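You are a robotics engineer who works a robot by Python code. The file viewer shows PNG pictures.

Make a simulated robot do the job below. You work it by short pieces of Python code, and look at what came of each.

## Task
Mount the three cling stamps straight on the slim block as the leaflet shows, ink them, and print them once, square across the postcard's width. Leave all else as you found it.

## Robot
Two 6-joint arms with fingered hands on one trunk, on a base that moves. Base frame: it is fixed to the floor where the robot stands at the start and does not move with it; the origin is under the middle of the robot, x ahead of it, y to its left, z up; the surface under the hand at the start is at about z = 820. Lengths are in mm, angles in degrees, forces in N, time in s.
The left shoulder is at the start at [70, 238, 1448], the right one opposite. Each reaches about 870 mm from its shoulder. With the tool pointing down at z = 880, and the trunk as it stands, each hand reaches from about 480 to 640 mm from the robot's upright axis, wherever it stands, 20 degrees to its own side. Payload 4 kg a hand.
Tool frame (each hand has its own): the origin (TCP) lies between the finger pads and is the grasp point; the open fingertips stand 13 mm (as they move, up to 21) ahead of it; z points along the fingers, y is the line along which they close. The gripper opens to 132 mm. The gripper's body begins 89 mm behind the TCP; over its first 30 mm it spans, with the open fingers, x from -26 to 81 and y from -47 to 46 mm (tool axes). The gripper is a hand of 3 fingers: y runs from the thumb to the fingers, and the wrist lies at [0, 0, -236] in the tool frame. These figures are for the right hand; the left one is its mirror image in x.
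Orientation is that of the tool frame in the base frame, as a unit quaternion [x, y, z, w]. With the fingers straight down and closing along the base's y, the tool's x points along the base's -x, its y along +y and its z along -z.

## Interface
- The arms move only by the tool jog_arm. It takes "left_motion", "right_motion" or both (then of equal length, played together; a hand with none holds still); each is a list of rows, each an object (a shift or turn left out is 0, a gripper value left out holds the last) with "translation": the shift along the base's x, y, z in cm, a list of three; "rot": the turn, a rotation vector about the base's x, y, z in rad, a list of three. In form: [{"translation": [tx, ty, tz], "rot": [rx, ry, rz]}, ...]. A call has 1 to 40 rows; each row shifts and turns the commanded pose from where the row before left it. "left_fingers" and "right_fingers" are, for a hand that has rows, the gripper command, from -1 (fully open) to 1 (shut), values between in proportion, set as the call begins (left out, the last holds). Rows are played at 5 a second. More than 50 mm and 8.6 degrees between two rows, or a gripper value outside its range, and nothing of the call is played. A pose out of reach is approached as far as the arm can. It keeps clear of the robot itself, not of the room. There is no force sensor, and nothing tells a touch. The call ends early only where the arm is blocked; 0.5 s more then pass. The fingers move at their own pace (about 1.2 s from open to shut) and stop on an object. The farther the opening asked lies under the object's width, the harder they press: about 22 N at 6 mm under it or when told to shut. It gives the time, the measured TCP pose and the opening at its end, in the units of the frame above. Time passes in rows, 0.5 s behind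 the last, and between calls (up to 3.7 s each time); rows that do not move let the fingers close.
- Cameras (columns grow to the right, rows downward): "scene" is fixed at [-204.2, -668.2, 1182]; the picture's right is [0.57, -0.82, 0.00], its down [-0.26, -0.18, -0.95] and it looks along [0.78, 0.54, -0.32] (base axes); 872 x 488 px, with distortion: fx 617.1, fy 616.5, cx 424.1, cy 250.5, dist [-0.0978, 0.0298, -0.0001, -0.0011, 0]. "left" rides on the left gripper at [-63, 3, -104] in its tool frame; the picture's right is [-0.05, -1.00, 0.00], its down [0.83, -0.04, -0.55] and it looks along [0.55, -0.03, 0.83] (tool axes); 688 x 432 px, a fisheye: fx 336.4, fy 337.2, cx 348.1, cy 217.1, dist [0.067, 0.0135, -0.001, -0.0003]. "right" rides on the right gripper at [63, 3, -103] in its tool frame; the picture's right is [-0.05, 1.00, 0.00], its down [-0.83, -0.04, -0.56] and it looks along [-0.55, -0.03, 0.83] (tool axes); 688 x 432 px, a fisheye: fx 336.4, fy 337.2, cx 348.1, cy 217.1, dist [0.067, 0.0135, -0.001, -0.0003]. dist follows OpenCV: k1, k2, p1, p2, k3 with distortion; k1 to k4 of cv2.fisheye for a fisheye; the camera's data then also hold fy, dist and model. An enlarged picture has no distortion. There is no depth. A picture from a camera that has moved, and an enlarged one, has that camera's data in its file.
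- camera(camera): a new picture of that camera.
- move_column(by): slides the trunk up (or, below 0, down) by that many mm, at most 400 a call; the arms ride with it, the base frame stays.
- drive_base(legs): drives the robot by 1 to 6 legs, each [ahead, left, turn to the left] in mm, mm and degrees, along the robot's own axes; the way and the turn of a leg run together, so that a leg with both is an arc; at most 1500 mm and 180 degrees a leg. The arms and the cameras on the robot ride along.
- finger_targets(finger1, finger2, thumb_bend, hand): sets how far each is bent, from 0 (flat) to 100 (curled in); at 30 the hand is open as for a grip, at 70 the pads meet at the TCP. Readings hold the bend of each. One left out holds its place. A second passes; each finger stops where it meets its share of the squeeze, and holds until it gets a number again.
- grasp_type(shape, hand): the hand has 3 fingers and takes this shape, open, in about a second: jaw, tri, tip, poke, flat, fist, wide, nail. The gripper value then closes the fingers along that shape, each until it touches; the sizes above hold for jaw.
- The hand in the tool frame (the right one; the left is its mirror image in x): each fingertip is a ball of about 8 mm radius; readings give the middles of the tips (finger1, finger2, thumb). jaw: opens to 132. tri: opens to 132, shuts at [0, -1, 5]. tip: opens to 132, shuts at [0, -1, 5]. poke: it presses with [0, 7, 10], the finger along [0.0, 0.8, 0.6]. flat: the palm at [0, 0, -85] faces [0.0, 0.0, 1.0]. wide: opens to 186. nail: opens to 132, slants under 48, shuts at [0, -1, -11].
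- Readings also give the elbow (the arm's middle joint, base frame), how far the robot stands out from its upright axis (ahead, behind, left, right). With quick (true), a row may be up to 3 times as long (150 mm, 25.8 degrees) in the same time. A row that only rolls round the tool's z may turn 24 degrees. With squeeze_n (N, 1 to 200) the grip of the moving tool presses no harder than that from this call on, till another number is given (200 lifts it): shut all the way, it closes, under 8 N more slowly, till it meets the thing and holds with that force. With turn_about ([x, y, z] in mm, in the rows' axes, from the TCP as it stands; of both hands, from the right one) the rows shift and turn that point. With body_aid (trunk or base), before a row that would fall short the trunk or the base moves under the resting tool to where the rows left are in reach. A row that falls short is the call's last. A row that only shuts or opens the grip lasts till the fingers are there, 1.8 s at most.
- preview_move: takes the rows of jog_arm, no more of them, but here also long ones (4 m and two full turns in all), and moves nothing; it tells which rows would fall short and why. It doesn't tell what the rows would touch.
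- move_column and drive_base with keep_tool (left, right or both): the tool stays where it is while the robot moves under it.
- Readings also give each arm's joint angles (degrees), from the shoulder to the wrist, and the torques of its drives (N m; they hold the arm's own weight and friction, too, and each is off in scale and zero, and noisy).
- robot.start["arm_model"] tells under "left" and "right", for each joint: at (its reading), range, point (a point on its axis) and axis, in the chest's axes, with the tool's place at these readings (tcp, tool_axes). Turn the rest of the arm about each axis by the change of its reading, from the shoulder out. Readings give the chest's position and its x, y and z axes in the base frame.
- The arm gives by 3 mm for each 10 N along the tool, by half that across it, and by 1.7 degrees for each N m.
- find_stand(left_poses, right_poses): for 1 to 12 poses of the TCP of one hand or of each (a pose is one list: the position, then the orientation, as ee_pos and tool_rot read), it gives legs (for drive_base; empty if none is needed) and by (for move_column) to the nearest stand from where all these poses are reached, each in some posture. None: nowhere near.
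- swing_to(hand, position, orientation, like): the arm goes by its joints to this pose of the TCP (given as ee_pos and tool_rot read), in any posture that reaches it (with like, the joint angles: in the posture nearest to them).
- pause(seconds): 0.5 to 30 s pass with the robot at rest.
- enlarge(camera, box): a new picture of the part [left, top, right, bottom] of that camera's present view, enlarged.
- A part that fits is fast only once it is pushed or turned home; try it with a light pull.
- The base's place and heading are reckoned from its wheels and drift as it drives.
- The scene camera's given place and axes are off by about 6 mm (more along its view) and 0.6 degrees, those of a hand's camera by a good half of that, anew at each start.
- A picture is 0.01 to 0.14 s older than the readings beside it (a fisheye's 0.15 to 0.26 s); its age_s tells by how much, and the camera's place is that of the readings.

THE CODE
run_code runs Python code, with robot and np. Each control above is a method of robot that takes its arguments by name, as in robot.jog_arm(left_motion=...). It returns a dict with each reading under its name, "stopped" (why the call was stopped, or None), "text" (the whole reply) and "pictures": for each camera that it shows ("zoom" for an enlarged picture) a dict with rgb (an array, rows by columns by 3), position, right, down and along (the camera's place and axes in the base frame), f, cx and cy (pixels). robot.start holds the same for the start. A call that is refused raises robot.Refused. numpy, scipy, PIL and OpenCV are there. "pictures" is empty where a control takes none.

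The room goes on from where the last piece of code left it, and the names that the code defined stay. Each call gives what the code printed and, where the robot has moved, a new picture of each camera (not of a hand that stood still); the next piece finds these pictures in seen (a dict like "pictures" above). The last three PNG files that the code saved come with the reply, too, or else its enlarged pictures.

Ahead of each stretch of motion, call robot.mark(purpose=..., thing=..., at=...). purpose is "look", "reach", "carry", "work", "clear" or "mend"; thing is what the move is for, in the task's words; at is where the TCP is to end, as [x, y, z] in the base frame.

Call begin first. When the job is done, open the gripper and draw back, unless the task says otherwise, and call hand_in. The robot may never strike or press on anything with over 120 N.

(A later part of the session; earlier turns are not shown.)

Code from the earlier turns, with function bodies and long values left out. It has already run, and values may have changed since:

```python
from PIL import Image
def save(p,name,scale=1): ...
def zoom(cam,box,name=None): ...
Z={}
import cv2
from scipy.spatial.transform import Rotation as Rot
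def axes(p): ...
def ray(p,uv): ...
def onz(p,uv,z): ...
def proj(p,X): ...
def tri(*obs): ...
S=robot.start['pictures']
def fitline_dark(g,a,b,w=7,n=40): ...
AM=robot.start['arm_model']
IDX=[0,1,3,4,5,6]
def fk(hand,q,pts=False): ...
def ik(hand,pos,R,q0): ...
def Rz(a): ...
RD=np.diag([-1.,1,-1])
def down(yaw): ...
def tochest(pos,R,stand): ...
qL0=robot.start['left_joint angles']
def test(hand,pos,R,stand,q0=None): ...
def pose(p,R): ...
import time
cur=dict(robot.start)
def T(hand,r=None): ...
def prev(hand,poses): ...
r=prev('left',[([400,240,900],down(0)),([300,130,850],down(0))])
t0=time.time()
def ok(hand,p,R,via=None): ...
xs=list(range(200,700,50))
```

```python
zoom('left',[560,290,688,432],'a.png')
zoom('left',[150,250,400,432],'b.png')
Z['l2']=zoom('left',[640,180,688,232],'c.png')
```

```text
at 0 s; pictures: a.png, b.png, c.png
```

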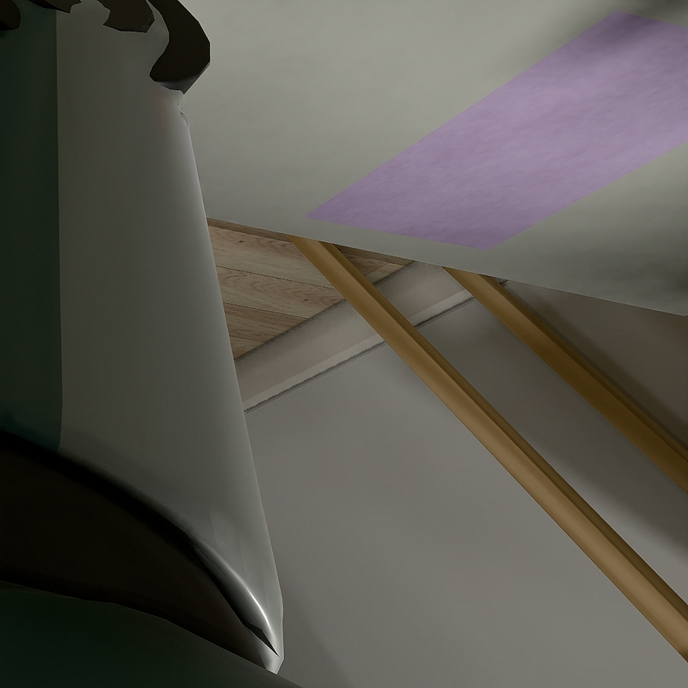

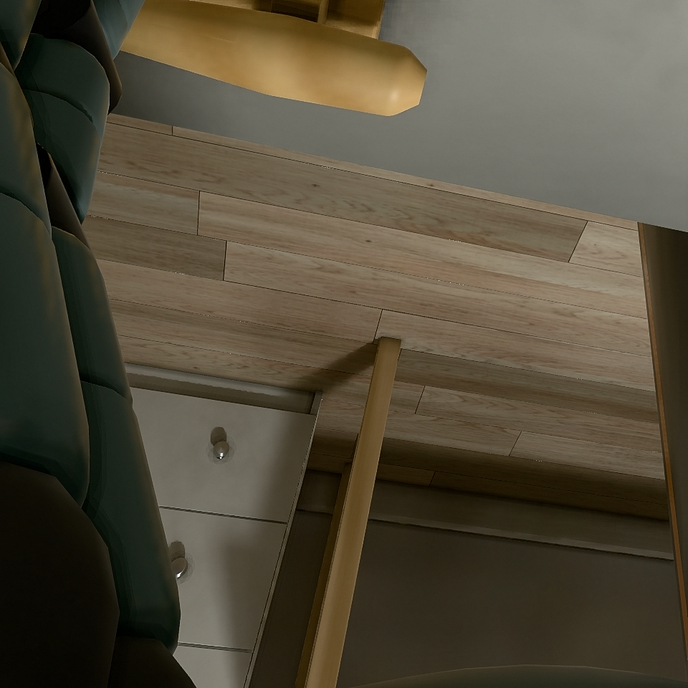

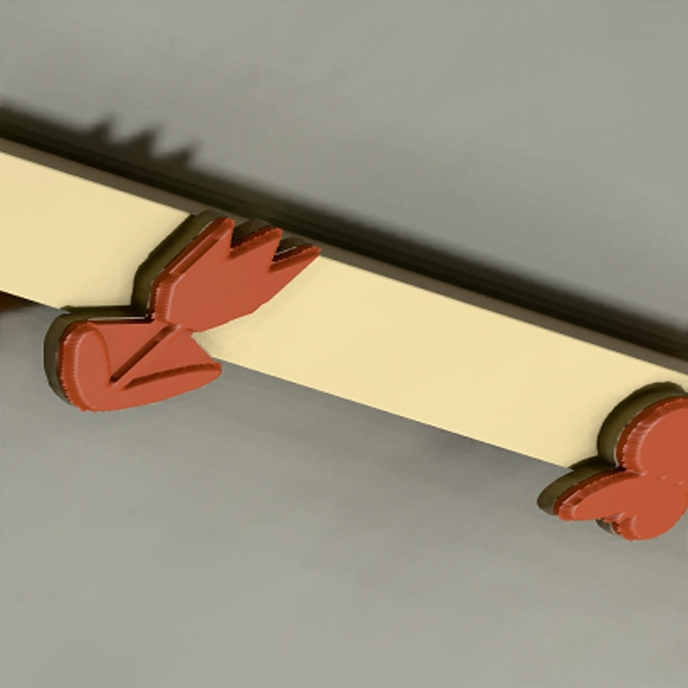

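```python
for st in [(190,120,12,1370),(200,90,20,1370),(190,70,25,1380)]:
    print(st,'u',st[0]*.978-st[1]*.208)
    for nm,p,yw in [('bf',[465,-140,850],71),('bf hi',[465,-140,930],71),('love',[438,-228,850],-19),('love hi',[438,-228,930],-19),('tulip',[495,-52,850],71),('blk',[690,-360,850],88),('blk',[690,-435,850],88),('blk hi',[690,-435,930],88),('blk',[690,-395,845],-2)]:
        q,e=test('right',p,down(yw),st,[10,30,0,90,30,-90,-30 if yw>30 else -100]); print(f'  {nm:8s}',q,round(e,1),tochest(p,RD,st)[0])
```

```text
(190, 120, 12, 1370) u 160.85999999999999
  bf       [ -40.72   31.24    0.    129.21   23.35  -84.59 -129.78] 0.0 [ 209.43 -311.49 -520.  ]
  bf hi    [ -44.71   58.61    0.    142.68   37.86  -82.46 -105.79] 0.0 [ 209.43 -311.49 -440.  ]
  love     [-66.    80.26   0.   126.65  33.93 -46.5   -4.57] 1.4 [ 164.73 -391.96 -520.  ]
  love hi  [-61.26  89.96   0.   139.14  36.8  -63.93   7.94] 43.7 [ 164.73 -391.96 -440.  ]
  tulip    [ -28.62   -1.81    0.    125.99   -1.55  -97.47 -150.07] 0.0 [ 257.07 -231.65 -520.  ]
  blk      [  -5.69   52.29    0.     79.18   51.78  -76.43 -172.  ] 13.4 [ 383.78 -573.47 -520.  ]
  blk      [ -10.71   59.07    0.     74.99   56.46  -67.93 -172.  ] 36.2 [ 368.18 -646.83 -520.  ]
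  blk hi   [ -51.59  104.67    0.     81.44  107.99  -39.   -172.  ] 20.6 [ 368.18 -646.83 -440.  ]
  blk      [  0.06  51.92   0.    67.    54.19 -76.24 -94.48] 0.0 [ 376.5 -607.7 -525. ]
(200, 90, 20, 1370) u 176.88
  bf       [ -50.39   33.32    0.    132.92   21.05  -78.47 -118.57] 0.0 [ 164.85 -306.76 -520.  ]
  bf hi    [-56.96  72.35   0.   144.    36.3  -68.95 -86.2 ] 13.7 [ 164.85 -306.76 -440.  ]
  love     [-66.    63.13   0.   129.45  27.04 -57.46  -6.7 ] 17.7 [ 109.38 -380.22 -520.  ]
  love hi  [-66.    76.18   0.   143.94  27.09 -73.47  10.81] 51.0 [ 109.38 -380.22 -440.  ]
  tulip    [ -35.4    -0.95    0.    129.7    -0.72  -94.41 -141.61] 0.0 [ 223.14 -234.33 -520.  ]
  blk      [ -28.44   68.46    0.     84.55   71.4   -59.8  -163.91] 0.0 [ 301.04 -590.45 -520.  ]
  blk      [ -33.42   73.31    0.     75.69   80.23  -52.95 -172.  ] 11.1 [ 275.39 -660.93 -520.  ]
  blk hi   [ -39.88   88.67    0.     76.49   96.96  -56.59 -172.  ] 28.8 [ 275.39 -660.93 -440.  ]
  blk      [-28.2   68.65   0.    78.05  75.29 -58.2  -81.16] 0.0 [ 289.07 -623.34 -525.  ]
(190, 70, 25, 1380) u 171.26
  bf       [ -51.81   31.6     0.    131.63   19.58  -76.34 -115.03] 0.0 [ 154.98 -306.54 -530.  ]
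  bf hi    [-59.04  66.87   0.   144.    31.88 -70.1  -84.26] 9.8 [ 154.98 -306.54 -450.  ]
  love     [-66.    56.5    0.   128.36  24.89 -58.38  -6.88] 18.1 [  93.32 -374.89 -530.  ]
  love hi  [-66.    68.33   0.   142.98  25.39 -75.21   9.04] 50.1 [  93.32 -374.89 -450.  ]
  tulip    [ -36.09    1.07    0.    128.23    0.92  -92.24 -135.34] 0.0 [ 219.36 -239.47 -530.  ]
  blk      [ -40.     74.86    0.     85.08   79.02  -49.   -159.36] 0.0 [ 265.93 -601.02 -530.  ]
  blk      [ -44.28   77.53    0.     74.71   90.39  -44.28 -172.  ] 7.4 [ 234.23 -668.99 -530.  ]
  blk hi   [ -44.93   88.36    0.     73.27  101.18  -54.82 -172.  ] 40.9 [ 234.23 -668.99 -450.  ]
  blk      [-39.93  74.16   0.    78.7   83.89 -48.02 -77.75] 0.0 [ 251.14 -632.74 -535.  ]
at 0 s; pictures: none, as the robot has not moved
```

```python
def aik(hand,p,R):
    # analytic-ish: solve wrist by 3 joints, then wrist angles; returns list of solutions
    s=1 if hand=='left' else -1
    w=p-R[:,2]*236.3
    sh=np.array([67,239.0 if s==1 else -236.3,0.4]); d=w-sh
    return d
# cheap closed form from the left model (mirror for right)
qz=np.zeros(7);pz,Rz0,Pz=fk('left',qz,True);print(pz,Rz0,Pz)
qz=np.zeros(7);pz,Rz0,Pz=fk('right',qz,True);print(pz,Rz0,Pz)
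def margins(hand,st,poses,seed):
    out=[];q=seed
    rg=np.array(AM[hand]['range']).copy();rg[1,0]=-4;rg[3,0]=25
    for nm,p,yw in poses:
        q,e=test(hand,p,down(yw),st,q)
        m=np.minimum(q-rg[:,0],rg[:,1]-q)[IDX].min()-e
        out.append((nm,q,m))
    return out
def posesL(y0):
    return [('bf',[465,-140,850],y0-17),('bf hi',[465,-140,920],y0-17),('love',[438,-228,850],y0-107),('love hi',[438,-228,920],y0-107),('tulip',[495,-52,850],y0-17),('tul hi',[495,-52,920],y0-17),('blk',[690,-360,850],y0),('blk',[690,-435,850],y0),('blk hi',[690,-435,920],y0),('pick',[690,-395,843],y0-90)]
for st in [(90,-170,-50,1400),(110,-190,-50,1400),(90,-250,-38,1400),(60,-270,-35,1380)]:
    print(st,st[0]*.978-st[1]*.208)
    for nm,q,m in margins('left',st,posesL(-92),qL0): print(f'   {nm:8s}',q,round(m))
for st in [(200,175,0,1370),(220,160,5,1400)]:
    print(st,st[0]*.978-st[1]*.208)
    for nm,q,m in margins('right',st,posesL(-92),[10,30,0,90,30,-90,30]): print(f'   {nm:8s}',q,round(m))
```

```text
[  68.8   238.35 -871.9 ] [[-0.  1.  0.]
 [ 1.  0. -0.]
 [-0.  0. -1.]] [[  67.    169.2     0.4 ]
 [  66.98  239.      0.3 ]
 [  67.28  238.99  -95.81]
 [  97.65  238.76 -320.1 ]
 [  67.89  238.68 -421.15]
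 [  68.32  238.45 -635.6 ]
 [  68.46  238.45 -690.6 ]]
[  68.71 -237.14 -871.63] [[-0.  1.  0.]
 [ 1. -0. -0.]
 [-0.  0. -1.]] [[  67.   -166.5     0.7 ]
 [  66.98 -236.3     0.79]
 [  67.17 -236.39  -95.38]
 [  97.53 -236.62 -319.72]
 [  67.85 -236.71 -420.75]
 [  68.23 -236.92 -635.33]
 [  68.35 -237.02 -690.23]]
(90, -170, -50, 1400) 123.38
   bf       [-38.44  23.47   0.   123.76  18.28 -83.37  43.87] 20
   bf hi    [-40.75  36.85   0.   136.36  27.03 -89.45  56.72] 8
   love     [-27.55  -2.9    0.   119.97  -2.63 -92.51 -60.45] 1
   love hi  [ -26.69   -4.21    0.    132.12   -3.96 -105.46  -61.94] 0
   tulip    [-55.13  55.8    0.   122.12  33.74 -58.52  62.08] 11
   tul hi   [-66.    88.32   0.   133.86  32.82 -53.44  96.47] -21
   blk      [-66.   147.     0.   101.35 151.54  -3.61  44.98] -128
   blk      [-66.   147.     0.    99.56  57.62   6.66 139.42] -169
   blk hi   [-66.   147.     0.    96.03  44.67  11.69 153.01] -131
   pick     [-66.   147.     0.   100.76  27.82   3.45  78.89] -151
(110, -190, -50, 1400) 147.1
   bf       [-44.06  24.3    0.   126.14  17.46 -80.03  45.27] 18
   bf hi    [-47.65  39.87   0.   139.08  25.72 -84.76  60.11] 5
   love     [-32.92  -3.97   0.   123.02  -3.39 -90.16 -61.16] 0
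   love hi  [ -32.65   -5.96    0.    135.53   -5.2  -102.81  -63.37] -2
   tulip    [-61.58  58.41   0.   123.77  30.25 -53.79  66.97] 4
   tul hi   [-66.    78.63   0.   135.61  29.83 -59.98  90.2 ] -27
   blk      [ 15.99  12.87   0.    74.84  12.31 -91.3   44.66] 17
   blk      [ 27.6    5.43   0.    59.31   4.76 -87.15  45.23] 9
   blk hi   [  27.12    6.22    0.     72.7     5.56 -100.03   46.12] 10
   pick     [ 21.3    8.99   0.    66.94   8.31 -88.62 -45.51] 13
(90, -250, -38, 1400) 140.01999999999998
   bf       [-36.92  26.44   0.   122.38  21.   -83.01  32.9 ] 22
   bf hi    [-39.54  41.22   0.   134.81  30.58 -87.67  46.69] 9
   love     [-28.94  -2.25   0.   120.83  -2.03 -91.98 -72.16] 2
   love hi  [ -28.21   -3.31    0.    133.08   -3.07 -104.93  -73.35] 1
   tulip    [-50.56  58.1    0.   118.52  39.11 -58.9   47.28] 15
   tul hi   [-61.27  89.98   0.   129.38  41.4  -51.54  78.25] -17
   blk      [ 23.07   5.3    0.    66.26   4.82 -89.53  33.87] 9
   blk      [ 33.94  -1.59   0.    49.44  -1.38 -83.51  37.04] 2
   blk hi   [ 32.42  -1.81   0.    64.67  -1.59 -97.21  36.77] 2
   pick     [ 27.93   1.82   0.    57.85   1.56 -85.91 -54.97] 6
(60, -270, -35, 1380) 114.84
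   bf       [-32.59  33.89   0.   121.89  28.12 -85.09  33.2 ] 22
   bf hi    [-35.32  52.55   0.   133.32  40.55 -85.53  49.12] 11
   love     [-24.29   3.91   0.   121.46   3.54 -97.22 -71.95] 8
   love hi  [ -22.23    5.52    0.    132.85    5.4  -110.56  -70.02] 4
   tulip    [-48.29  67.7    0.   116.88  47.58 -56.64  46.09] 18
   tul hi   [-52.06  89.99   0.   125.39  54.19 -55.88  64.63] -16
   blk      [ 28.74   5.61   0.    61.17   4.86 -90.14  30.3 ] 10
   blk      [ 39.83  -1.27   0.    43.14  -1.03 -83.1   33.94] 3
   blk hi   [ 38.04  -1.43   0.    58.95  -1.19 -97.12  33.74] 3
   pick     [ 33.57   2.15   0.    52.42   1.74 -86.13 -58.31] 6
(200, 175, 0, 1370) 159.2
   bf       [-30.03  27.48   0.   123.81  23.63 -90.76  33.88] 20
   bf hi    [-30.26  41.42   0.   135.01  35.17 -95.92  47.06] 9
   love     [-44.69  62.49   0.   120.23  44.79 -63.82 138.8 ] 21
   love hi  [-50.5   89.98   0.   129.29  53.14 -57.85 160.74] -11
   tulip    [-66.   147.     0.   131.1   15.15 -16.08 154.5 ] -91
   tul hi   [-65.88 147.     0.   136.16   6.89 -23.54 162.33] -50
   blk      [-66.   128.48   0.    87.96 127.57 -16.7    2.3 ] -81
   blk      [-66.   122.26   0.    80.87 132.37 -19.03 -10.11] -92
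   blk hi   [-66.   126.81   0.    73.79 145.25 -29.34 -19.44] -43
   pick     [-66.   124.87   0.    85.16 128.3  -17.19  87.41] -91
(220, 160, 5, 1400) 181.88
   bf       [-39.15  28.67   0.   122.93  22.23 -80.89  39.3 ] 21
   bf hi    [-42.76  45.78   0.   135.45  32.07 -83.67  54.91] 9
   love     [-54.39  60.96   0.   119.12  38.51 -55.13 145.19] 12
   love hi  [-62.01  87.17   0.   129.81  39.61 -53.45 172.  ] -27
   tulip    [-66.   147.     0.   133.07  26.42 -17.32 149.2 ] -116
   tul hi   [-66.   147.     0.   137.48  17.39 -22.97 158.09] -58
   blk      [-66.   116.9    0.    90.38 110.84 -16.12  12.83] -79
   blk      [-66.   111.55   0.    82.46 120.69 -18.13  -4.  ] -86
   blk hi   [-66.   116.93   0.    76.34 136.23 -27.38 -15.09] -35
   pick     [-66.   113.62   0.    87.07 113.94 -16.54  95.77] -87
at 0 s; pictures: none, as the robot has not moved
```

```python
EL=np.radians(np.linspace(2,150,600))
def _ab(e): return 30.6-29.4*np.cos(e)+315.5*np.sin(e), 320.4+29.4*np.sin(e)+315.5*np.cos(e)
_a,_b=_ab(EL);_r=np.hypot(_a,_b)
def q3(s,w):
    d=w-np.array([67,239. if s==1 else -236.3,0.4]);r=np.linalg.norm(d,axis=-1)
    e=np.interp(r,_r[::-1],EL[::-1]);a,b=_ab(e);sr=s*d[...,1]/b
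    roll=np.arcsin(np.clip(sr,-1,1));pitch=np.arctan2(d[...,0],-d[...,2])-np.arctan2(a,b*np.cos(roll))
    # forearm direction z component -> wrist pitch for tool down
    fx,fz=np.sin(e),-np.cos(e)*np.cos(roll);z=fx*np.sin(pitch)+fz*np.cos(pitch)
    return np.degrees(pitch),np.degrees(roll),np.degrees(e),np.degrees(np.arccos(np.clip(-z,-1,1))),r
def search(s,pts,umax=185,hs=np.arange(-85,40,2.5),zs=(1340,1360,1380,1400,1420,1448,1470)):
    X,Y,Hh,Zc=np.meshgrid(np.arange(-150,260,10.),np.arange(-500,260,10.),hs,zs,indexing='ij')
    m=np.full(X.shape,99.);c,sn=np.cos(np.radians(Hh)),np.sin(np.radians(Hh))
    for p in pts:
        dx,dy=p[0]-X,p[1]-Y;w=np.stack([c*dx+sn*dy-5.5,-sn*dx+c*dy,p[2]+236.3-Zc],-1)
        pi,ro,el,wp,r=q3(s,w)
        m=np.minimum.reduce([m,pi+66,(ro+4+np.clip(pi,0,40)*.15)*2,75-ro,144-el,el-28,115-wp])
    m[X*.978-Y*.208>umax]=-99
    o=np.argsort(-m.ravel())[:5]
    for i in o: print((X.ravel()[i],Y.ravel()[i],Hh.ravel()[i],Zc.ravel()[i]),round(m.ravel()[i],1))
pts=[p for n,p,y in posesL(0)]
print('left');search(1,pts);print('right');search(-1,pts)
```

```text
left
(np.float64(110.0), np.float64(-310.0), np.float64(-32.5), np.int64(1470)) 8.2
(np.float64(110.0), np.float64(-290.0), np.float64(-35.0), np.int64(1470)) 7.9
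(np.float64(100.0), np.float64(-330.0), np.float64(-30.0), np.int64(1470)) 7.2
(np.float64(100.0), np.float64(-350.0), np.float64(-27.5), np.int64(1470)) 7.0
(np.float64(80.0), np.float64(-490.0), np.float64(-17.5), np.int64(1470)) 6.8
right
(np.float64(60.0), np.float64(-70.0), np.float64(37.5), np.int64(1470)) 12.9
(np.float64(50.0), np.float64(-60.0), np.float64(35.0), np.int64(1448)) 12.5
(np.float64(80.0), np.float64(-40.0), np.float64(35.0), np.int64(1470)) 12.2
(np.float64(90.0), np.float64(0.0), np.float64(30.0), np.int64(1448)) 12.1
(np.float64(70.0), np.float64(-30.0), np.float64(32.5), np.int64(1448)) 12.1
at 0 s; pictures: none, as the robot has not moved
```

```python
def seedq(hand,p,R,st):
    s=1 if hand=='left' else -1
    pc,Rc=tochest(p,R,st);pi,ro,el,wp,r=q3(s,pc-Rc[:,2]*236.3)
    best=None
    for q4 in (0,60,-60,120,-120):
        for q6 in (-120,0,120):
            q,e=ik(hand,pc,Rc,[pi,ro,0,el,q4,-70,q6])
            if best is None or e<best[1]-.05: best=(q,e)
            if e<.05 and q[5]<0: return q,e
    return best
for st in [(80,-20,32,1448)]:
  for y0 in (88,-92):
    print(st,y0)
    for nm,p,yw in posesL(y0):
        q,e=seedq('right',p,down(yw),st);print(f'   {nm:8s}',yw,q,round(e,1))
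pp=[[527,-205,865],[527,-205,930],[297,-323,850],[297,-323,930]]
search(1,pp,umax=120)
search(1,pp,umax=120,hs=np.array([-50,-55,-60.]))
for q in [(400,1130),(420,1200),(360,1150)]:
    Rr=Rot.from_euler('x',90,degrees=True).as_matrix()@down(0);Rl=Rot.from_euler('x',-90,degrees=True).as_matrix()@down(90);Rl2=Rot.from_euler('x',-90,degrees=True).as_matrix()@down(-90)
    print(seedq('right',[q[0],0,q[1]],Rr,(0,0,0,1448)),seedq('left',[q[0],0,q[1]],Rl,(0,0,0,1448)),seedq('left',[q[0],0,q[1]],Rl2,(0,0,0,1448)))
```

```text
(80, -20, 32, 1448) 88
   bf       71 [ -27.81   16.54    0.    109.67   14.83  -81.25 -123.45] 0.0
   bf hi    71 [ -29.94   23.47    0.    123.07   20.28  -90.99 -116.45] 0.0
   love     -19 [-42.29  34.6    0.   112.42  27.22 -67.16 -25.44] 0.0
   love hi  -19 [-50.66  54.42   0.   126.02  34.51 -65.95  -7.45] 0.0
   tulip    71 [ -14.62    2.07    0.    101.79    2.06  -87.28 -128.58] 0.0
   tul hi   71 [ -15.02    2.76    0.    114.8     2.76  -99.87 -127.82] 0.0
   blk      88 [  -2.93   47.02    0.     58.17   52.95  -66.38 -170.94] 0.0
   blk      88 [  -0.6    50.54    0.     44.07 -119.41   62.48   -4.75] 0.0
   blk hi   88 [ -16.34   63.53    0.     63.08 -106.48   63.73    7.11] 0.0
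   pick     -2 [ -1.38  48.     0.    50.49  56.   -63.75 -87.85] 0.0
(80, -20, 32, 1448) -92
   bf       -109 [-27.82  16.55   0.   109.67  14.84 -81.25  56.56] 0.0
   bf hi    -109 [-29.94  23.49   0.   123.07  20.29 -90.98  63.56] 0.0
   love     -199 [-42.29  34.59   0.   112.42  27.22 -67.16 154.56] 0.0
   love hi  -199 [ -50.66   54.43    0.    125.99 -145.47   65.92   -7.46] 0.0
   tulip    -109 [-14.62   2.07   0.   101.79   2.06 -87.28  51.42] 0.0
   tul hi   -109 [-15.03   2.77   0.   114.81   2.77 -99.87  52.18] 0.0
   blk      -92 [ -2.93  47.02   0.    58.16  52.96 -66.38   9.06] 0.0
   blk      -92 [ -0.61  50.55   0.    44.11  60.59 -62.5   -4.72] 0.0
   blk hi   -92 [-16.35  63.54   0.    63.12  73.52 -63.74   7.14] 0.0
   pick     -182 [ -1.4   48.     0.    50.5   56.01 -63.74  92.16] 0.0
(np.float64(-130.0), np.float64(-420.0), np.float64(-37.5), np.int64(1470)) 26.4
(np.float64(-140.0), np.float64(-400.0), np.float64(-40.0), np.int64(1470)) 26.3
(np.float64(-120.0), np.float64(-450.0), np.float64(-32.5), np.int64(1470)) 26.1
(np.float64(-130.0), np.float64(-430.0), np.float64(-37.5), np.int64(1470)) 26.1
(np.float64(-130.0), np.float64(-410.0), np.float64(-37.5), np.int64(1470)) 26.0
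(np.float64(-150.0), np.float64(-290.0), np.float64(-50.0), np.int64(1470)) 22.7
(np.float64(-150.0), np.float64(-300.0), np.float64(-50.0), np.int64(1470)) 22.6
(np.float64(-140.0), np.float64(-290.0), np.float64(-50.0), np.int64(1470)) 22.4
(np.float64(-130.0), np.float64(-290.0), np.float64(-50.0), np.int64(1470)) 22.1
(np.float64(-120.0), np.float64(-290.0), np.float64(-50.0), np.int64(1470)) 21.8
(array([ -3.56,  -0.05,   0.  ,  99.42,  90.01, -90.  , -84.04]), np.float64(1.2688656265854886e-13)) (array([ -3.57,  -0.48,   0.  ,  99.47, -90.52,  90.09,   6.02]), np.float64(1.3335143491264395e-11)) (array([ -3.56,  -0.47,   0.  ,  99.5 ,  89.48, -90.09,   6.05]), np.float64(2.799779099132862e-13))
(array([  1.44,  -0.04,   0.  , 106.79,  90.01, -89.99, -71.66]), np.float64(3.133884630986574e-13)) (array([   1.44,   -0.56,    0.  ,  106.85,   89.41,  -90.18, -161.6 ]), np.float64(1.123743596844369e-13)) (array([  1.45,  -0.56,   0.  , 106.85,  89.41, -90.18,  18.42]), np.float64(3.23853568157434e-13))
(array([-10.55,  -0.06,   0.  , 109.83,  90.  , -90.01, -80.62]), np.float64(2.8157474023523394e-13)) (array([ -10.57,   -0.59,    0.  ,  109.9 ,   89.39,  -90.21, -170.56]), np.float64(5.7680948355658834e-11)) (array([-10.55,  -0.59,   0.  , 109.91,  89.39, -90.21,   9.47]), np.float64(2.414504156340755e-13))
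at 0 s; pictures: none, as the robot has not moved
```

```python
Z['ft']=zoom('scene',[400,135,580,215],'a.png')
Z['s_bf']=zoom('scene',[370,268,440,308],'b.png')
Z['s_tu']=zoom('scene',[335,252,405,292],'c.png')
```

```text
at 0 s; pictures: a.png, b.png, c.png
```

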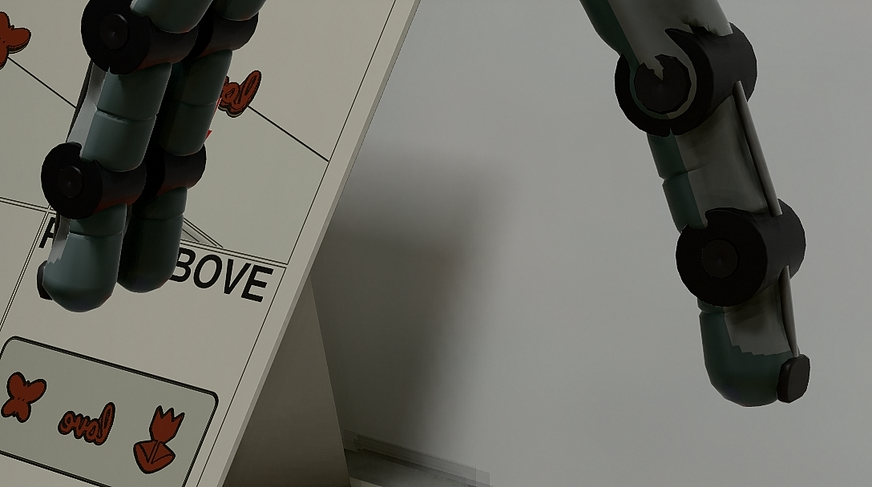

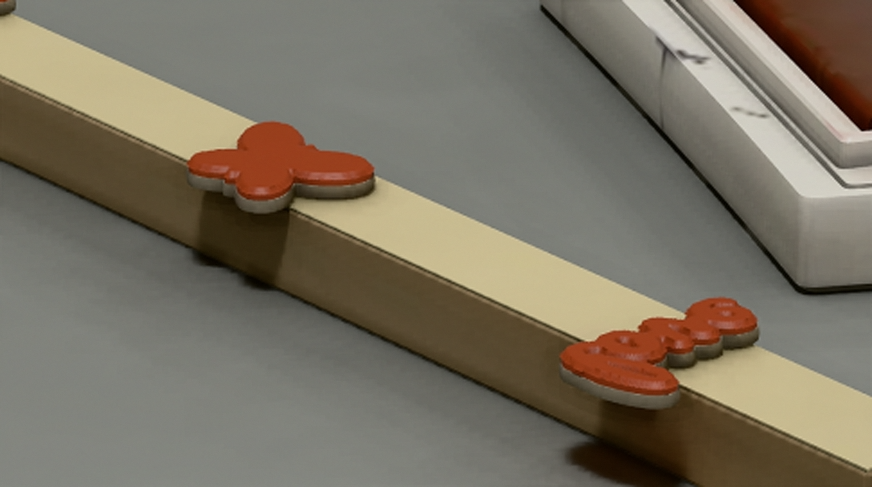

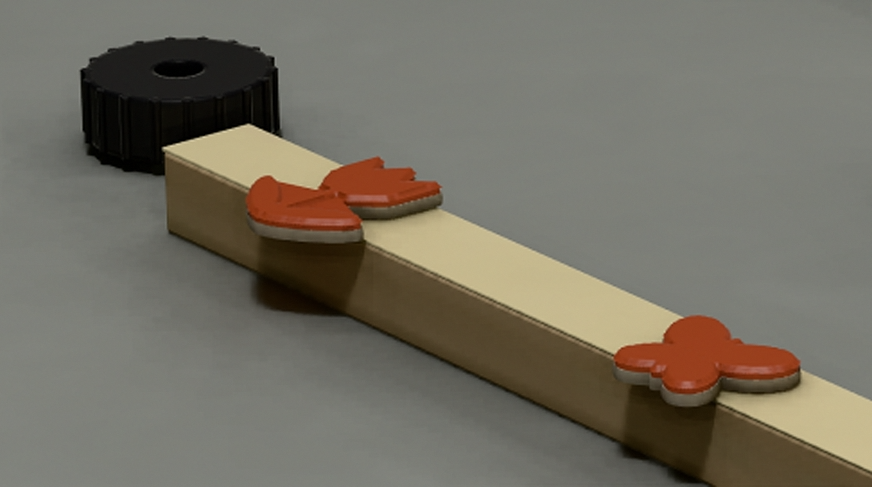

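```python
def rect(p,c,ang,half,z,s=12):
    # top view: image up = direction ang (deg), image right = ang-90
    w,h=int(2*half[0]*s),int(2*half[1]*s)
    up=np.array([np.cos(np.radians(ang)),np.sin(np.radians(ang)),0]);rt=np.array([up[1],-up[0],0])
    U,V=np.meshgrid((np.arange(w)-w/2)/s,(h/2-np.arange(h))/s)
    X=np.array([c[0],c[1],z])+U[...,None]*rt+V[...,None]*up
    uv=proj(p,X.reshape(-1,3)).reshape(h,w,2).astype('f4')
    return cv2.remap(p['rgb'],uv[...,0],uv[...,1],cv2.INTER_CUBIC)
def grid(im,s=12,step=5):
    im=im.copy();h,w=im.shape[:2];o=im.copy()
    for k in range(-40,41):
        x=int(round(w/2+k*step*s));y=int(round(h/2+k*step*s));col=(0,255,255) if k==0 else (0,90,255)
        cv2.line(o,(x,0),(x,h),col,1);cv2.line(o,(0,y),(w,y),col,1)
    return cv2.addWeighted(im,.65,o,.35,0)
zs=845
a=onz(Z['stick'],(713,375),zs);b=onz(Z['stick'],(149,117),zs);a2=onz(Z['stick'],(756,357),zs);b2=onz(Z['stick'],(192,104),zs)
print(a,b,a2,b2,np.linalg.norm(a-b),np.linalg.norm(a-a2),np.linalg.norm(b-b2));sang=np.degrees(np.arctan2(*(b-a)[1::-1]));print(sang)
ims=[]
for p,uv in [(Z['s_tu'],(340,200)),(Z['s_bf'],(280,165)),(Z['s_bf'],(660,345))]:
    c=onz(p,uv,zs+3.2);n=np.array([np.cos(np.radians(sang-90)),np.sin(np.radians(sang-90)),0]);c=c-n*((c-(a+a2)/2)@n);print(c)
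    ims.append(np.vstack([grid(rect(p,c,sang-90,(16,18),zs)),grid(rect(p,c,sang-90,(16,18),zs+3.2))]))
Image.fromarray(np.hstack(ims)).save('a.png')
```

```text
[ 441.01 -243.28  845.  ] [497.67 -24.47 845.  ] [ 455.07 -245.64  845.  ] [512.2  -26.99 845.  ] 226.02275686352914 14.260505434337183 14.744325985185917
75.48221467910905
[494.82 -63.83 848.2 ]
[ 475.72 -137.56  848.2 ]
[ 457.22 -209.01  848.2 ]
at 0 s; pictures: a.png
```

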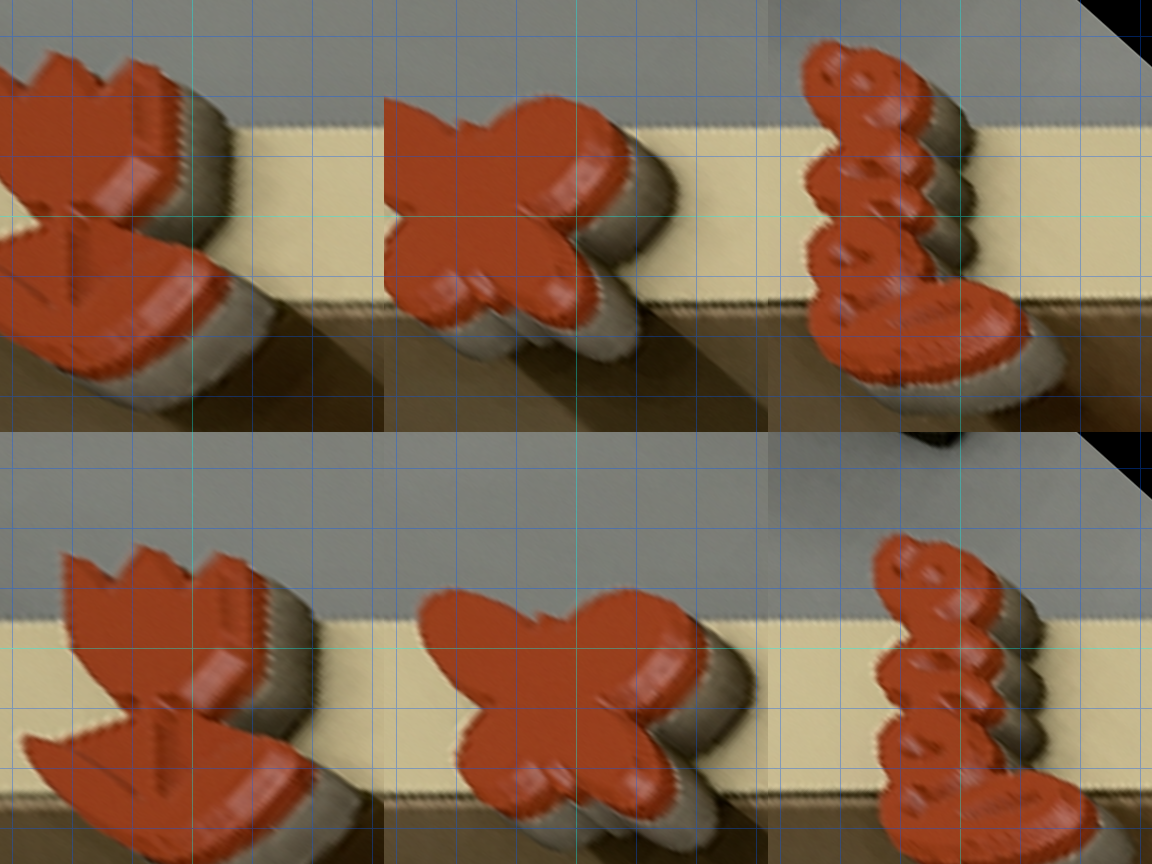

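```python
def wristang(s,pi,ro,el,Rt):
    # vectorised q5(roll),q6(pitch),q7 from arm angles; Rt tool axes in chest frame (...,3,3)
    def ax(a,t):
        return Rot.from_rotvec(np.radians(t).reshape(-1,1)*np.array(a,float)).as_matrix()
    Ra=ax([0,-1,0],pi)@ax([s,0,0],ro)@ax([0,-1,0],el)
    R0=np.array([[0,1,0],[1,0,0],[0,0,-1.]])
    M=np.swapaxes(Ra,1,2)@Rt.reshape(-1,3,3)@R0.T
    e=np.degrees(Rot.from_matrix(M).as_euler('ZYZ'))
    return e
def allq(s,p,R,X,Y,Hh,Zc):
    c,sn=np.cos(np.radians(Hh)),np.sin(np.radians(Hh));w0=np.array(p)-R[:,2]*236.3
    dx,dy=w0[0]-X,w0[1]-Y;w=np.stack([c*dx+sn*dy-5.5,-sn*dx+c*dy,w0[2]-Zc],-1)
    pi,ro,el,wp,r=q3(s,w)
    Rt=Rot.from_euler('z',-Hh.reshape(-1,1),degrees=True).as_matrix()@R
    e=wristang(s,pi,ro,el,Rt)
    return pi,ro,el,e[:,0]*s,-e[:,1],e[:,2]*s
one=lambda *a:[np.array([float(v)]) for v in a]
print(np.ravel(allq(-1,[690,-360,850],down(88),*one(80,-20,32,1448))))
def search2(s,poses,umax=185,xs=np.arange(-50,240,10.),ys=np.arange(-300,200,10.),hs=np.arange(10,75,2.5),zs=(1420,1448,1470)):
    X,Y,Hh,Zc=[a.ravel() for a in np.meshgrid(xs,ys,hs,np.array(zs,float),indexing='ij')]
    k=X*.978-Y*.208<umax;X,Y,Hh,Zc=X[k],Y[k],Hh[k],Zc[k]
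    m=np.full(X.shape,99.)
    for p,R in poses:
        pi,ro,el,a,b,c=allq(s,p,R,X,Y,Hh,Zc)
        m=np.minimum.reduce([m,pi+66,(ro+4+np.clip(pi,0,40)*.15)*2,78-ro,144-el,el-25,115+b,172-abs(c)])
    for z in zs:
        mm=np.where(Zc==z,m,-999)
        for i in np.argsort(-mm)[:3]: print([float(v[i]) for v in (X,Y,Hh,Zc)],round(m[i],1))
PP=[([473,-137,840],down(-104)),([473,-137,910],down(-104)),([454,-208,840],down(-14)),([454,-208,910],down(-14)),([492,-63,840],down(76)),([492,-63,910],down(76)),
    ([692,-357,845],down(-92)),([690,-395,845],down(88)),([688,-433,845],down(88)),([688,-433,900],down(88)),([690,-395,840],down(-2))]
search2(-1,PP)
```

```text
[  -3.01   47.18   58.21   53.14  -66.29 -170.97]
[-40.0, -300.0, 55.0, 1420.0] 14.2
[-30.0, -280.0, 52.5, 1420.0] 13.6
[-40.0, -300.0, 52.5, 1420.0] 13.6
[0.0, -280.0, 52.5, 1448.0] 16.6
[-10.0, -300.0, 52.5, 1448.0] 16.6
[-10.0, -300.0, 55.0, 1448.0] 16.1
[10.0, -290.0, 55.0, 1470.0] 17.6
[10.0, -300.0, 55.0, 1470.0] 17.0
[0.0, -300.0, 57.5, 1470.0] 16.4
at 0 s; pictures: none, as the robot has not moved
```

```python
search2(-1,PP,ys=np.arange(-100,200,10.),zs=(1448,))
search2(-1,PP,ys=np.arange(-160,200,10.),zs=(1448,))
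for st in [(60,-100,45,1448),(40,-160,47.5,1448),(80,-110,50,1448)]:
    print(st)
    for p,R in PP: print('   ',p,np.ravel(allq(-1,p,R,*one(*st))))
```

```text
[210.0, 140.0, 10.0, 1448.0] 7.9
[200.0, 130.0, 10.0, 1448.0] 7.6
[210.0, 130.0, 10.0, 1448.0] 7.0
[50.0, -160.0, 45.0, 1448.0] 9.8
[50.0, -150.0, 45.0, 1448.0] 9.0
[40.0, -160.0, 45.0, 1448.0] 8.3
(60, -100, 45, 1448)
    [473, -137, 840] [-26.97  18.56 106.81  16.79 -79.06  64.38]
    [473, -137, 910] [-29.65  26.14 120.44  22.52 -88.21  71.9 ]
    [454, -208, 840] [-39.37  30.02 110.55  24.48 -68.96 -20.15]
    [454, -208, 910] [-46.01  45.54 124.43  31.53 -71.43  -5.81]
    [492, -63, 840] [ -14.98    8.36   99.81    8.11  -84.73 -119.57]
    [492, -63, 910] [ -15.97   11.1   113.16   10.74  -96.78 -116.63]
    [692, -357, 845] [-18.98  54.06  64.11  64.98 -57.66  22.27]
    [690, -395, 845] [ -22.05   56.31   60.33   71.31  -54.5  -163.39]
    [688, -433, 845] [ -23.83   57.64   55.18   77.51  -52.32 -170.55]
    [688, -433, 900] [ -43.62   73.41   68.68   94.79  -44.13 -163.03]
    [690, -395, 840] [-20.79  55.28  58.96  70.43 -54.64 -74.32]
(40, -160, 47.5, 1448)
    [473, -137, 840] [-19.    13.79 102.14  13.13 -82.8   64.4 ]
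    [473, -137, 910] [-20.54  18.65 115.56  17.46 -93.8   69.45]
    [454, -208, 840] [-31.2   23.85 108.03  20.93 -75.5  -21.07]
    [454, -208, 910] [-35.15  34.39 121.73  27.78 -82.26 -11.06]
    [492, -63, 840] [  -6.95    5.4    92.86    5.37  -85.9  -118.23]
    [492, -63, 910] [  -7.64    6.92  106.15    6.93  -98.4  -116.56]
    [692, -357, 845] [-13.17  50.91  63.73  59.24 -61.58  26.51]
    [690, -395, 845] [ -17.23   53.86   61.36   65.44  -58.   -157.65]
    [688, -433, 845] [ -20.45   56.05   57.8    71.73  -54.94 -163.18]
    [688, -433, 900] [ -37.09   70.59   70.87   85.99  -48.95 -154.69]
    [690, -395, 840] [-16.13  52.91  60.    64.66 -57.98 -68.56]
(80, -110, 50, 1448)
    [473, -137, 840] [-33.12  20.09 110.2   17.24 -76.04  71.02]
    [473, -137, 910] [-36.74  29.23 124.05  23.17 -84.02  79.96]
    [454, -208, 840] [-45.97  30.54 113.27  22.95 -64.91 -13.2 ]
    [454, -208, 910] [-54.12  48.02 127.37  28.47 -66.05   3.59]
    [492, -63, 840] [ -20.45   10.35  103.87    9.76  -83.21 -113.51]
    [492, -63, 910] [ -21.84   14.1   117.35   13.12  -94.77 -109.55]
    [692, -357, 845] [-35.25  60.23  71.03  74.56 -47.34  29.44]
    [690, -395, 845] [ -39.14   61.94   67.28   82.28  -43.68 -157.56]
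    [688, -433, 845] [ -41.51   62.46   62.33   90.09  -41.6  -166.32]
    [688, -433, 900] [ -77.2    90.     74.76  139.17  -19.8  -178.89]
    [690, -395, 840] [-37.52  60.59  66.03  81.08 -44.38 -68.4 ]
at 0 s; pictures: none, as the robot has not moved
```

```python
for z in (846,852):
    A=[onz(Z['block'],uv,z) for uv in [(610,336),(175,212)]];print(z,A,np.degrees(np.arctan2(*(A[1]-A[0])[1::-1])))
    A=[onz(Z['r1'],uv,z) for uv in [(160,400),(460,417),(136,370),(486,390)]];print(z,A,np.degrees(np.arctan2(*(A[1]-A[0])[1::-1])))
Z['jig']=zoom('scene',[100,165,240,250],'a.png')
Z['ljig']=zoom('left',[0,100,200,260],'b.png')
print('leg',[onz(S['scene'],uv,z) for uv,z in [((770,380),770),((735,420),770)]])
for st in [(55,-120,45,1448),(65,-120,47,1475)]:
    print(st)
    for p,R in PP: print('   ',p,np.ravel(allq(-1,p,R,*one(*st))))
```

```text
846 [array([ 694.17, -439.52,  846.  ]), array([ 716.57, -333.54,  846.  ])] 78.06600098455229
846 [array([ 720.83, -443.95,  846.  ]), array([ 735.87, -342.98,  846.  ]), array([ 703.52, -450.24,  846.  ]), array([ 720.66, -334.5 ,  846.  ])] 81.52545772713938
852 [array([ 678.12, -443.6 ,  852.  ]), array([ 700.12, -339.51,  852.  ])] 78.0660009845524
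852 [array([ 711.36, -442.63,  852.  ]), array([ 726.1 , -343.68,  852.  ]), array([ 694.39, -448.8 ,  852.  ]), array([ 711.19, -335.37,  852.  ])] 81.52545772713943
leg [array([ 628.92, -644.78,  770.  ]), array([ 502.63, -621.02,  770.  ])]
(55, -120, 45, 1448)
    [473, -137, 840] [-23.68  15.56 105.25  14.4  -81.06  63.1 ]
    [473, -137, 910] [-25.72  21.54 118.8   19.32 -91.35  69.19]
    [454, -208, 840] [-35.83  26.64 109.84  22.44 -72.26 -21.8 ]
    [454, -208, 910] [-41.02  39.48 123.67  29.48 -77.09  -9.8 ]
    [492, -63, 840] [ -11.84    6.02   97.37    5.91  -85.49 -120.23]
    [492, -63, 910] [ -12.63    7.87  110.68    7.76  -97.86 -118.2 ]
    [692, -357, 845] [-15.87  52.24  64.49  61.45 -59.98  23.85]
    [690, -395, 845] [ -19.31   54.89   61.3    67.66  -56.58 -161.08]
    [688, -433, 845] [ -21.69   56.69   56.82   73.86  -53.94 -167.45]
    [688, -433, 900] [ -39.49   71.7    70.05   89.15  -47.12 -159.23]
    [690, -395, 840] [-18.15  53.91  59.94  66.84 -56.63 -71.99]
(65, -120, 47, 1475)
    [473, -137, 840] [-25.38  14.86 101.32  13.84 -75.58  63.98]
    [473, -137, 910] [-28.65  20.59 115.81  18.03 -85.76  69.83]
    [454, -208, 840] [-36.95  24.12 105.42  20.72 -67.32 -22.24]
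    [454, -208, 910] [-42.97  35.23 120.1   26.17 -73.15 -11.41]
    [492, -63, 840] [ -13.67    6.49   93.89    6.4   -80.19 -118.55]
    [492, -63, 910] [ -15.63    8.55  108.25    8.24  -92.42 -116.33]
    [692, -357, 845] [-17.32  50.    60.55  62.06 -55.88  21.94]
    [690, -395, 845] [ -20.12   52.13   56.91   68.29  -52.92 -163.7 ]
    [688, -433, 845] [ -21.69   53.47   51.81   74.57  -50.77 -170.9 ]
    [688, -433, 900] [ -39.01   66.77   66.95   87.15  -45.63 -161.22]
    [690, -395, 840] [-18.85  51.2   55.34  67.59 -52.91 -74.75]
at 0 s; pictures: a.png, b.png
```

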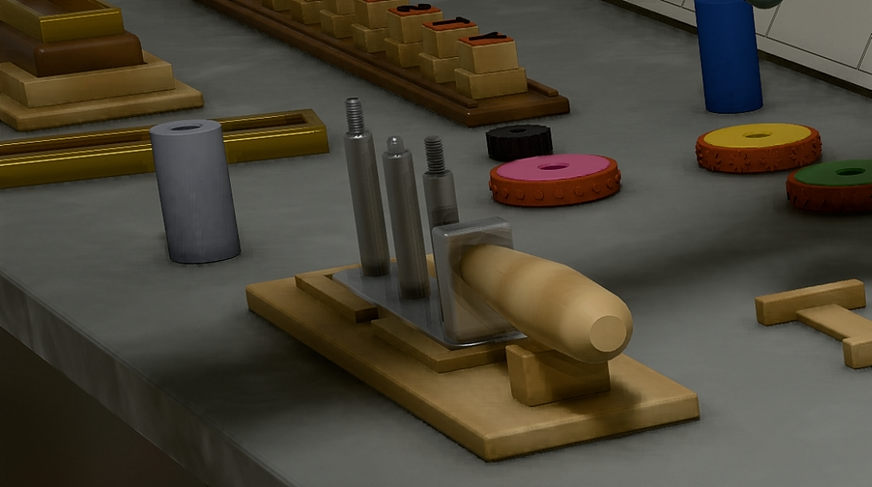

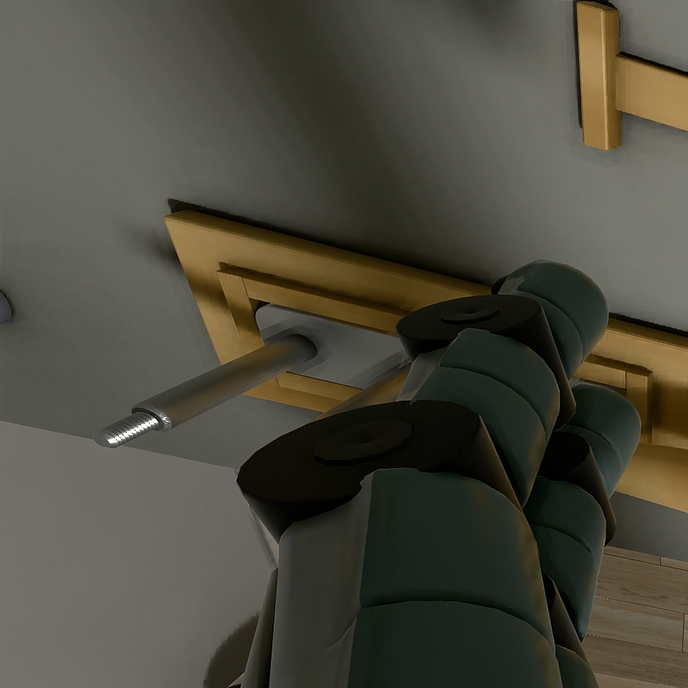

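```python
print('pin top',tri((Z['jig'],(352,98)),(Z['ljig'],(100,438))))
from scipy.spatial.transform import Slerp
LOG=[]
def upd(r):
    global cur
    cur={**cur,**{k:v for k,v in r.items() if k!='pictures'}}
    LOG.append({k:v for k,v in r.items() if k!='pictures'})
    if r.get('stopped'): print('STOPPED:',r['stopped'])
    return r
def mkrows(p0,R0,way,vmax=35.,wmax=7.5,n=None,blend=True):
    P=[np.array(p0,float)]+[np.array(w[0],float) for w in way];Rs=Rot.from_matrix([R0]+[w[1] for w in way])
    d=[max(np.linalg.norm(P[i+1]-P[i])/vmax,np.degrees((Rs[i+1]*Rs[i].inv()).magnitude())/wmax,1e-3) for i in range(len(way))]
    s=np.r_[0,np.cumsum(d)];tot=s[-1]
    if n is None: n=max(1,int(np.ceil(tot+(1.2 if tot>1.5 else 0))))
    v=np.ones(n)
    if n>=3: v[0]=v[-1]=0.45
    t=np.r_[0,np.cumsum(v)];t=t/t[-1]*tot;t[-1]=tot
    PP_=np.array([np.interp(t,s,np.array(P)[:,k]) for k in range(3)]).T;RR=Slerp(s,Rs)(np.clip(t,0,tot))
    return [{'translation':[float(x) for x in (PP_[i+1]-PP_[i])/10],'rot':[float(x) for x in (RR[i+1]*RR[i].inv()).as_rotvec()]} for i in range(n)]
def gcmd(w): return float(np.clip(1-2*w/132.,-1,1))
def show(hand):
    p,R=T(hand);print(hand,'pos',p,'yaw',round(np.degrees(np.arctan2(R[1,1],R[0,1]))-90,2),'z axis',np.round(R[:,2],4).tolist(),'w',cur[hand+'_width'],'tips',cur[hand+'_fingertips'],'q',cur[hand+'_joint angles'],'chest',cur['chest position'],'t',cur['time_s'])
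def go(hand,way,w=None,g=None,vmax=35.,wmax=7.5,n=None,check=True,frm=None,**kw):
    p,R=frm or T(hand);rows=mkrows(p,R,way,vmax,wmax,n)
    a={hand+'_motion':rows}
    if check:
        t=robot.preview_move(**a)['text']
        if 'every row is in reach' not in t: print('PREVIEW',t);return None
    if w is not None: a[hand+'_fingers']=gcmd(w)
    if g is not None: a[hand+'_fingers']=g
    r=upd(robot.jog_arm(**a,**kw));show(hand);return r
robot.mark(purpose='clear',thing='left hand, up from the other things on the table',at=[440,250,1060])
r=go('left',[([530,240,1010],down(0)),([440,250,1060],down(0))])
robot.mark(purpose='reach',thing='butterfly stamp',at=[555,-167,1044])
r=upd(robot.drive_base(legs=[[100,-78,44]]) if False else r)
print(r['text'])
```

```text
pin top (array([489.42, 491.14, 915.08]), array([9.29, 9.29]))
PREVIEW left hand would fall short: row 4, 5, 6 (row 4: joint 5 at its end (1 is at the shoulder); short by 25.0 mm and 0.0 degrees; no clear posture reaches the last pose from here; it does with the base 0.0 mm ahead and -100.0 to the left and the trunk moved by -150.0; it does with the tool turned by [11.0, -11.0, 0.0] degrees about the base axes; with body_aid the robot looks for a place from which the rows are in reach)
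left fingertips at the last pose, as now bent (base frame): [[450.0, 326.0, 1056.0], [426.0, 326.0, 1055.0], [438.0, 177.0, 1057.0]]
Traceback (most recent call last):
  File "code21", line 35, in <module>
    r=upd(robot.drive_base(legs=[[100,-78,44]]) if False else r)
  File "code21", line 6, in upd
    cur={**cur,**{k:v for k,v in r.items() if k!='pictures'}}
                                 ^^^^^^^
AttributeError: 'NoneType' object has no attribute 'items'
at 0 s; pictures: scene
```

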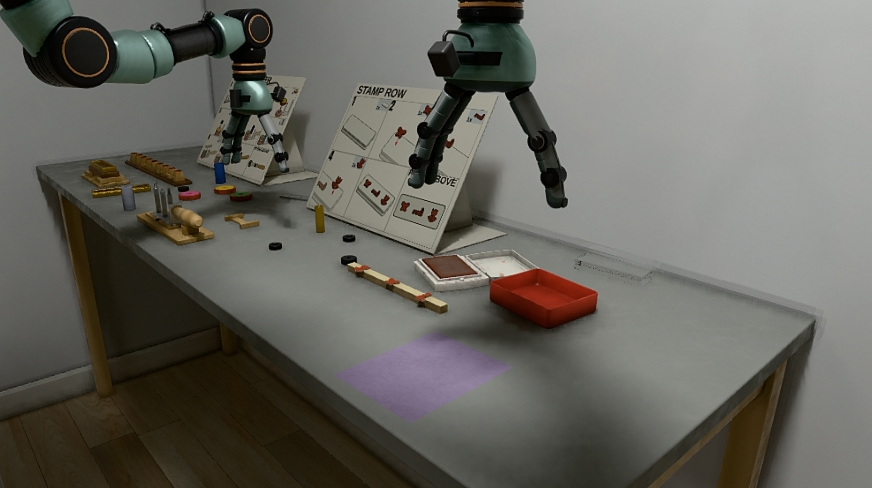

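```python
def leg_to(x,y,h):
    x0,y0,h0=cur['robot x, y, heading'];th=h-h0
    D=Rz(-h0-th/2)@np.array([x-x0,y-y0,0]);k=1 if abs(th)<1e-6 else np.radians(th/2)/np.sin(np.radians(th/2))
    return [float(D[0]*k),float(D[1]*k),float(th)]
robot.mark(purpose='clear',thing='left hand, up from the other things on the table',at=[510,240,1015])
r=go('left',[([510,240,1015],down(0))])
if r:
    robot.mark(purpose='reach',thing='butterfly stamp',at=[555,-167,1044])
    lg=leg_to(65,-110,44);print(lg)
    r=upd(robot.drive_base(legs=[lg]));print(r['text'])
```

```text
left pos [ 507.5  240.9 1015.2] yaw -0.0 z axis [-0.002, 0.002, -1.0] w 132.1 tips [[-11.0, 73.6, 4.3], [11.8, 74.5, 5.5], [-0.2, -74.3, 3.9]] q [19.4, 0.7, 0.0, 94.0, 0.7, -113.4, 90.0] chest [3.1, -1.5, 1448.0] t 1.8
[22.086133458423628, -129.4742768201767, 43.9]
time_s: 4.4
left_ee_pos: [260.1, 421.4, 1016.1]
left_tool_rot: [-0.378, 0.926, 0.001, -0.001]
left_width: 132.1
left_shape: jaw
left_bend: [30.0, 30.0, 30.0]
left_fingertips: [[-11.0, 73.6, 4.3], [11.8, 74.5, 5.5], [-0.2, -74.3, 3.9]]
left_joint angles: [19.3, 0.8, 0.0, 94.1, 0.7, -113.4, 90.1]
left_joint torques: [12.78, 0.16, 2.21, 7.05, -0.22, 0.03, -0.19]
left_elbow: [44.7, 208.5, 1154.0]
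right_ee_pos: [555.8, -161.5, 1043.9]
right_tool_rot: [-0.378, 0.926, 0.0, -0.001]
right_width: 132.0
right_shape: jaw
right_bend: [30.0, 30.0, 30.0]
right_fingertips: [[12.0, 73.9, 4.8], [-12.2, 74.1, 4.7], [-0.4, -74.7, 3.3]]
right_joint angles: [-32.1, 84.6, 0.0, 129.6, 64.6, -68.9, -47.2]
right_joint torques: [4.51, 8.69, 0.88, 2.0, 0.05, 0.06, -0.02]
right_elbow: [510.3, -449.6, 1408.0]
trunk travel left (down, up): [-894.0, 46.0]
robot x, y, heading: [65.0, -107.8, 44.2]
stands out: [595.0, 261.0, 325.0, 629.0]
chest position: [68.1, -106.6, 1447.8]
chest axes: [[0.715, 0.6992, -0.0016], [-0.6992, 0.715, 0.0003], [0.0013, 0.0009, 1.0]]
at 4 s; pictures: scene, right, left
```

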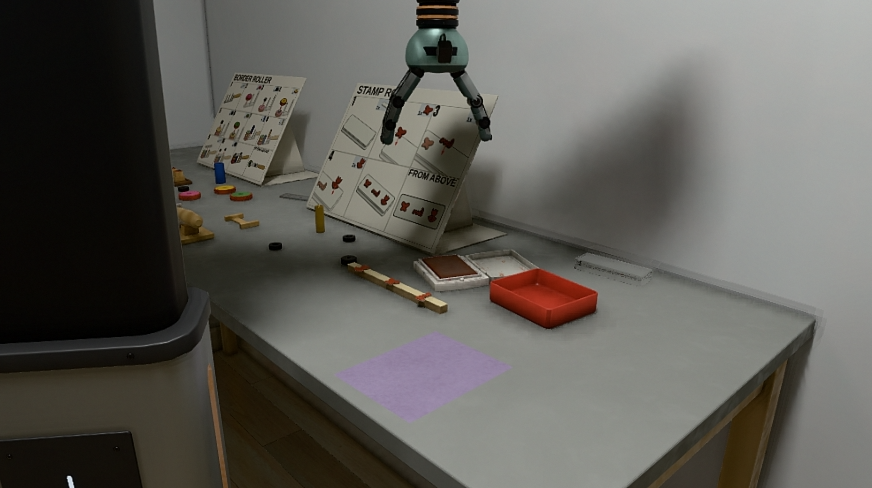

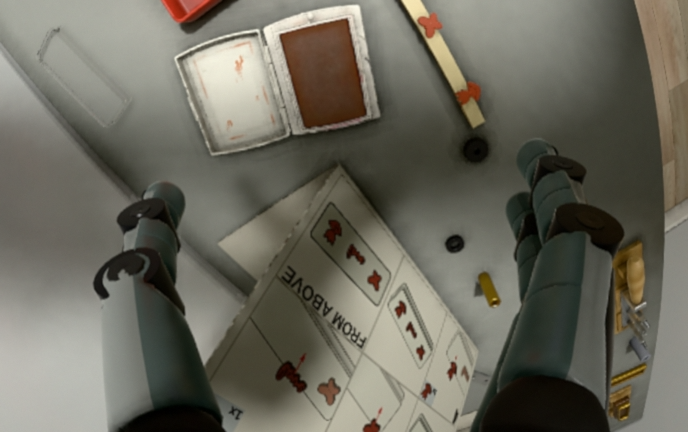

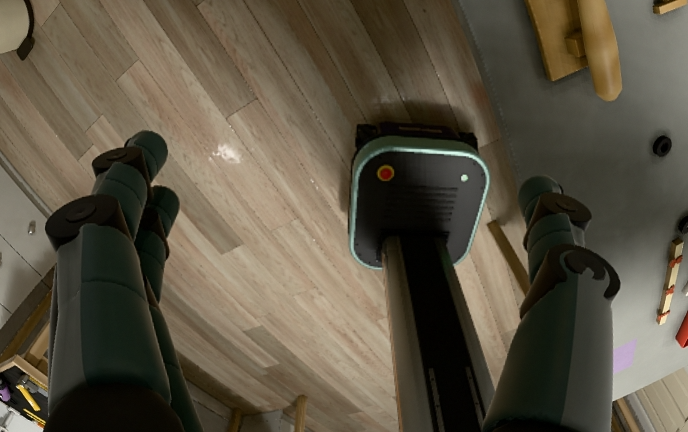

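```python
P1=dict(seen);P1_pose=T('right')
Z['p1_stick']=zoom('right',[380,0,520,140],'a.png')
Z['p1_pad']=zoom('right',[250,0,390,140],'b.png')
Z['p1_block']=zoom('right',[25,15,145,135],'c.png')
```

```text
at 4 s; pictures: a.png, b.png, c.png
```

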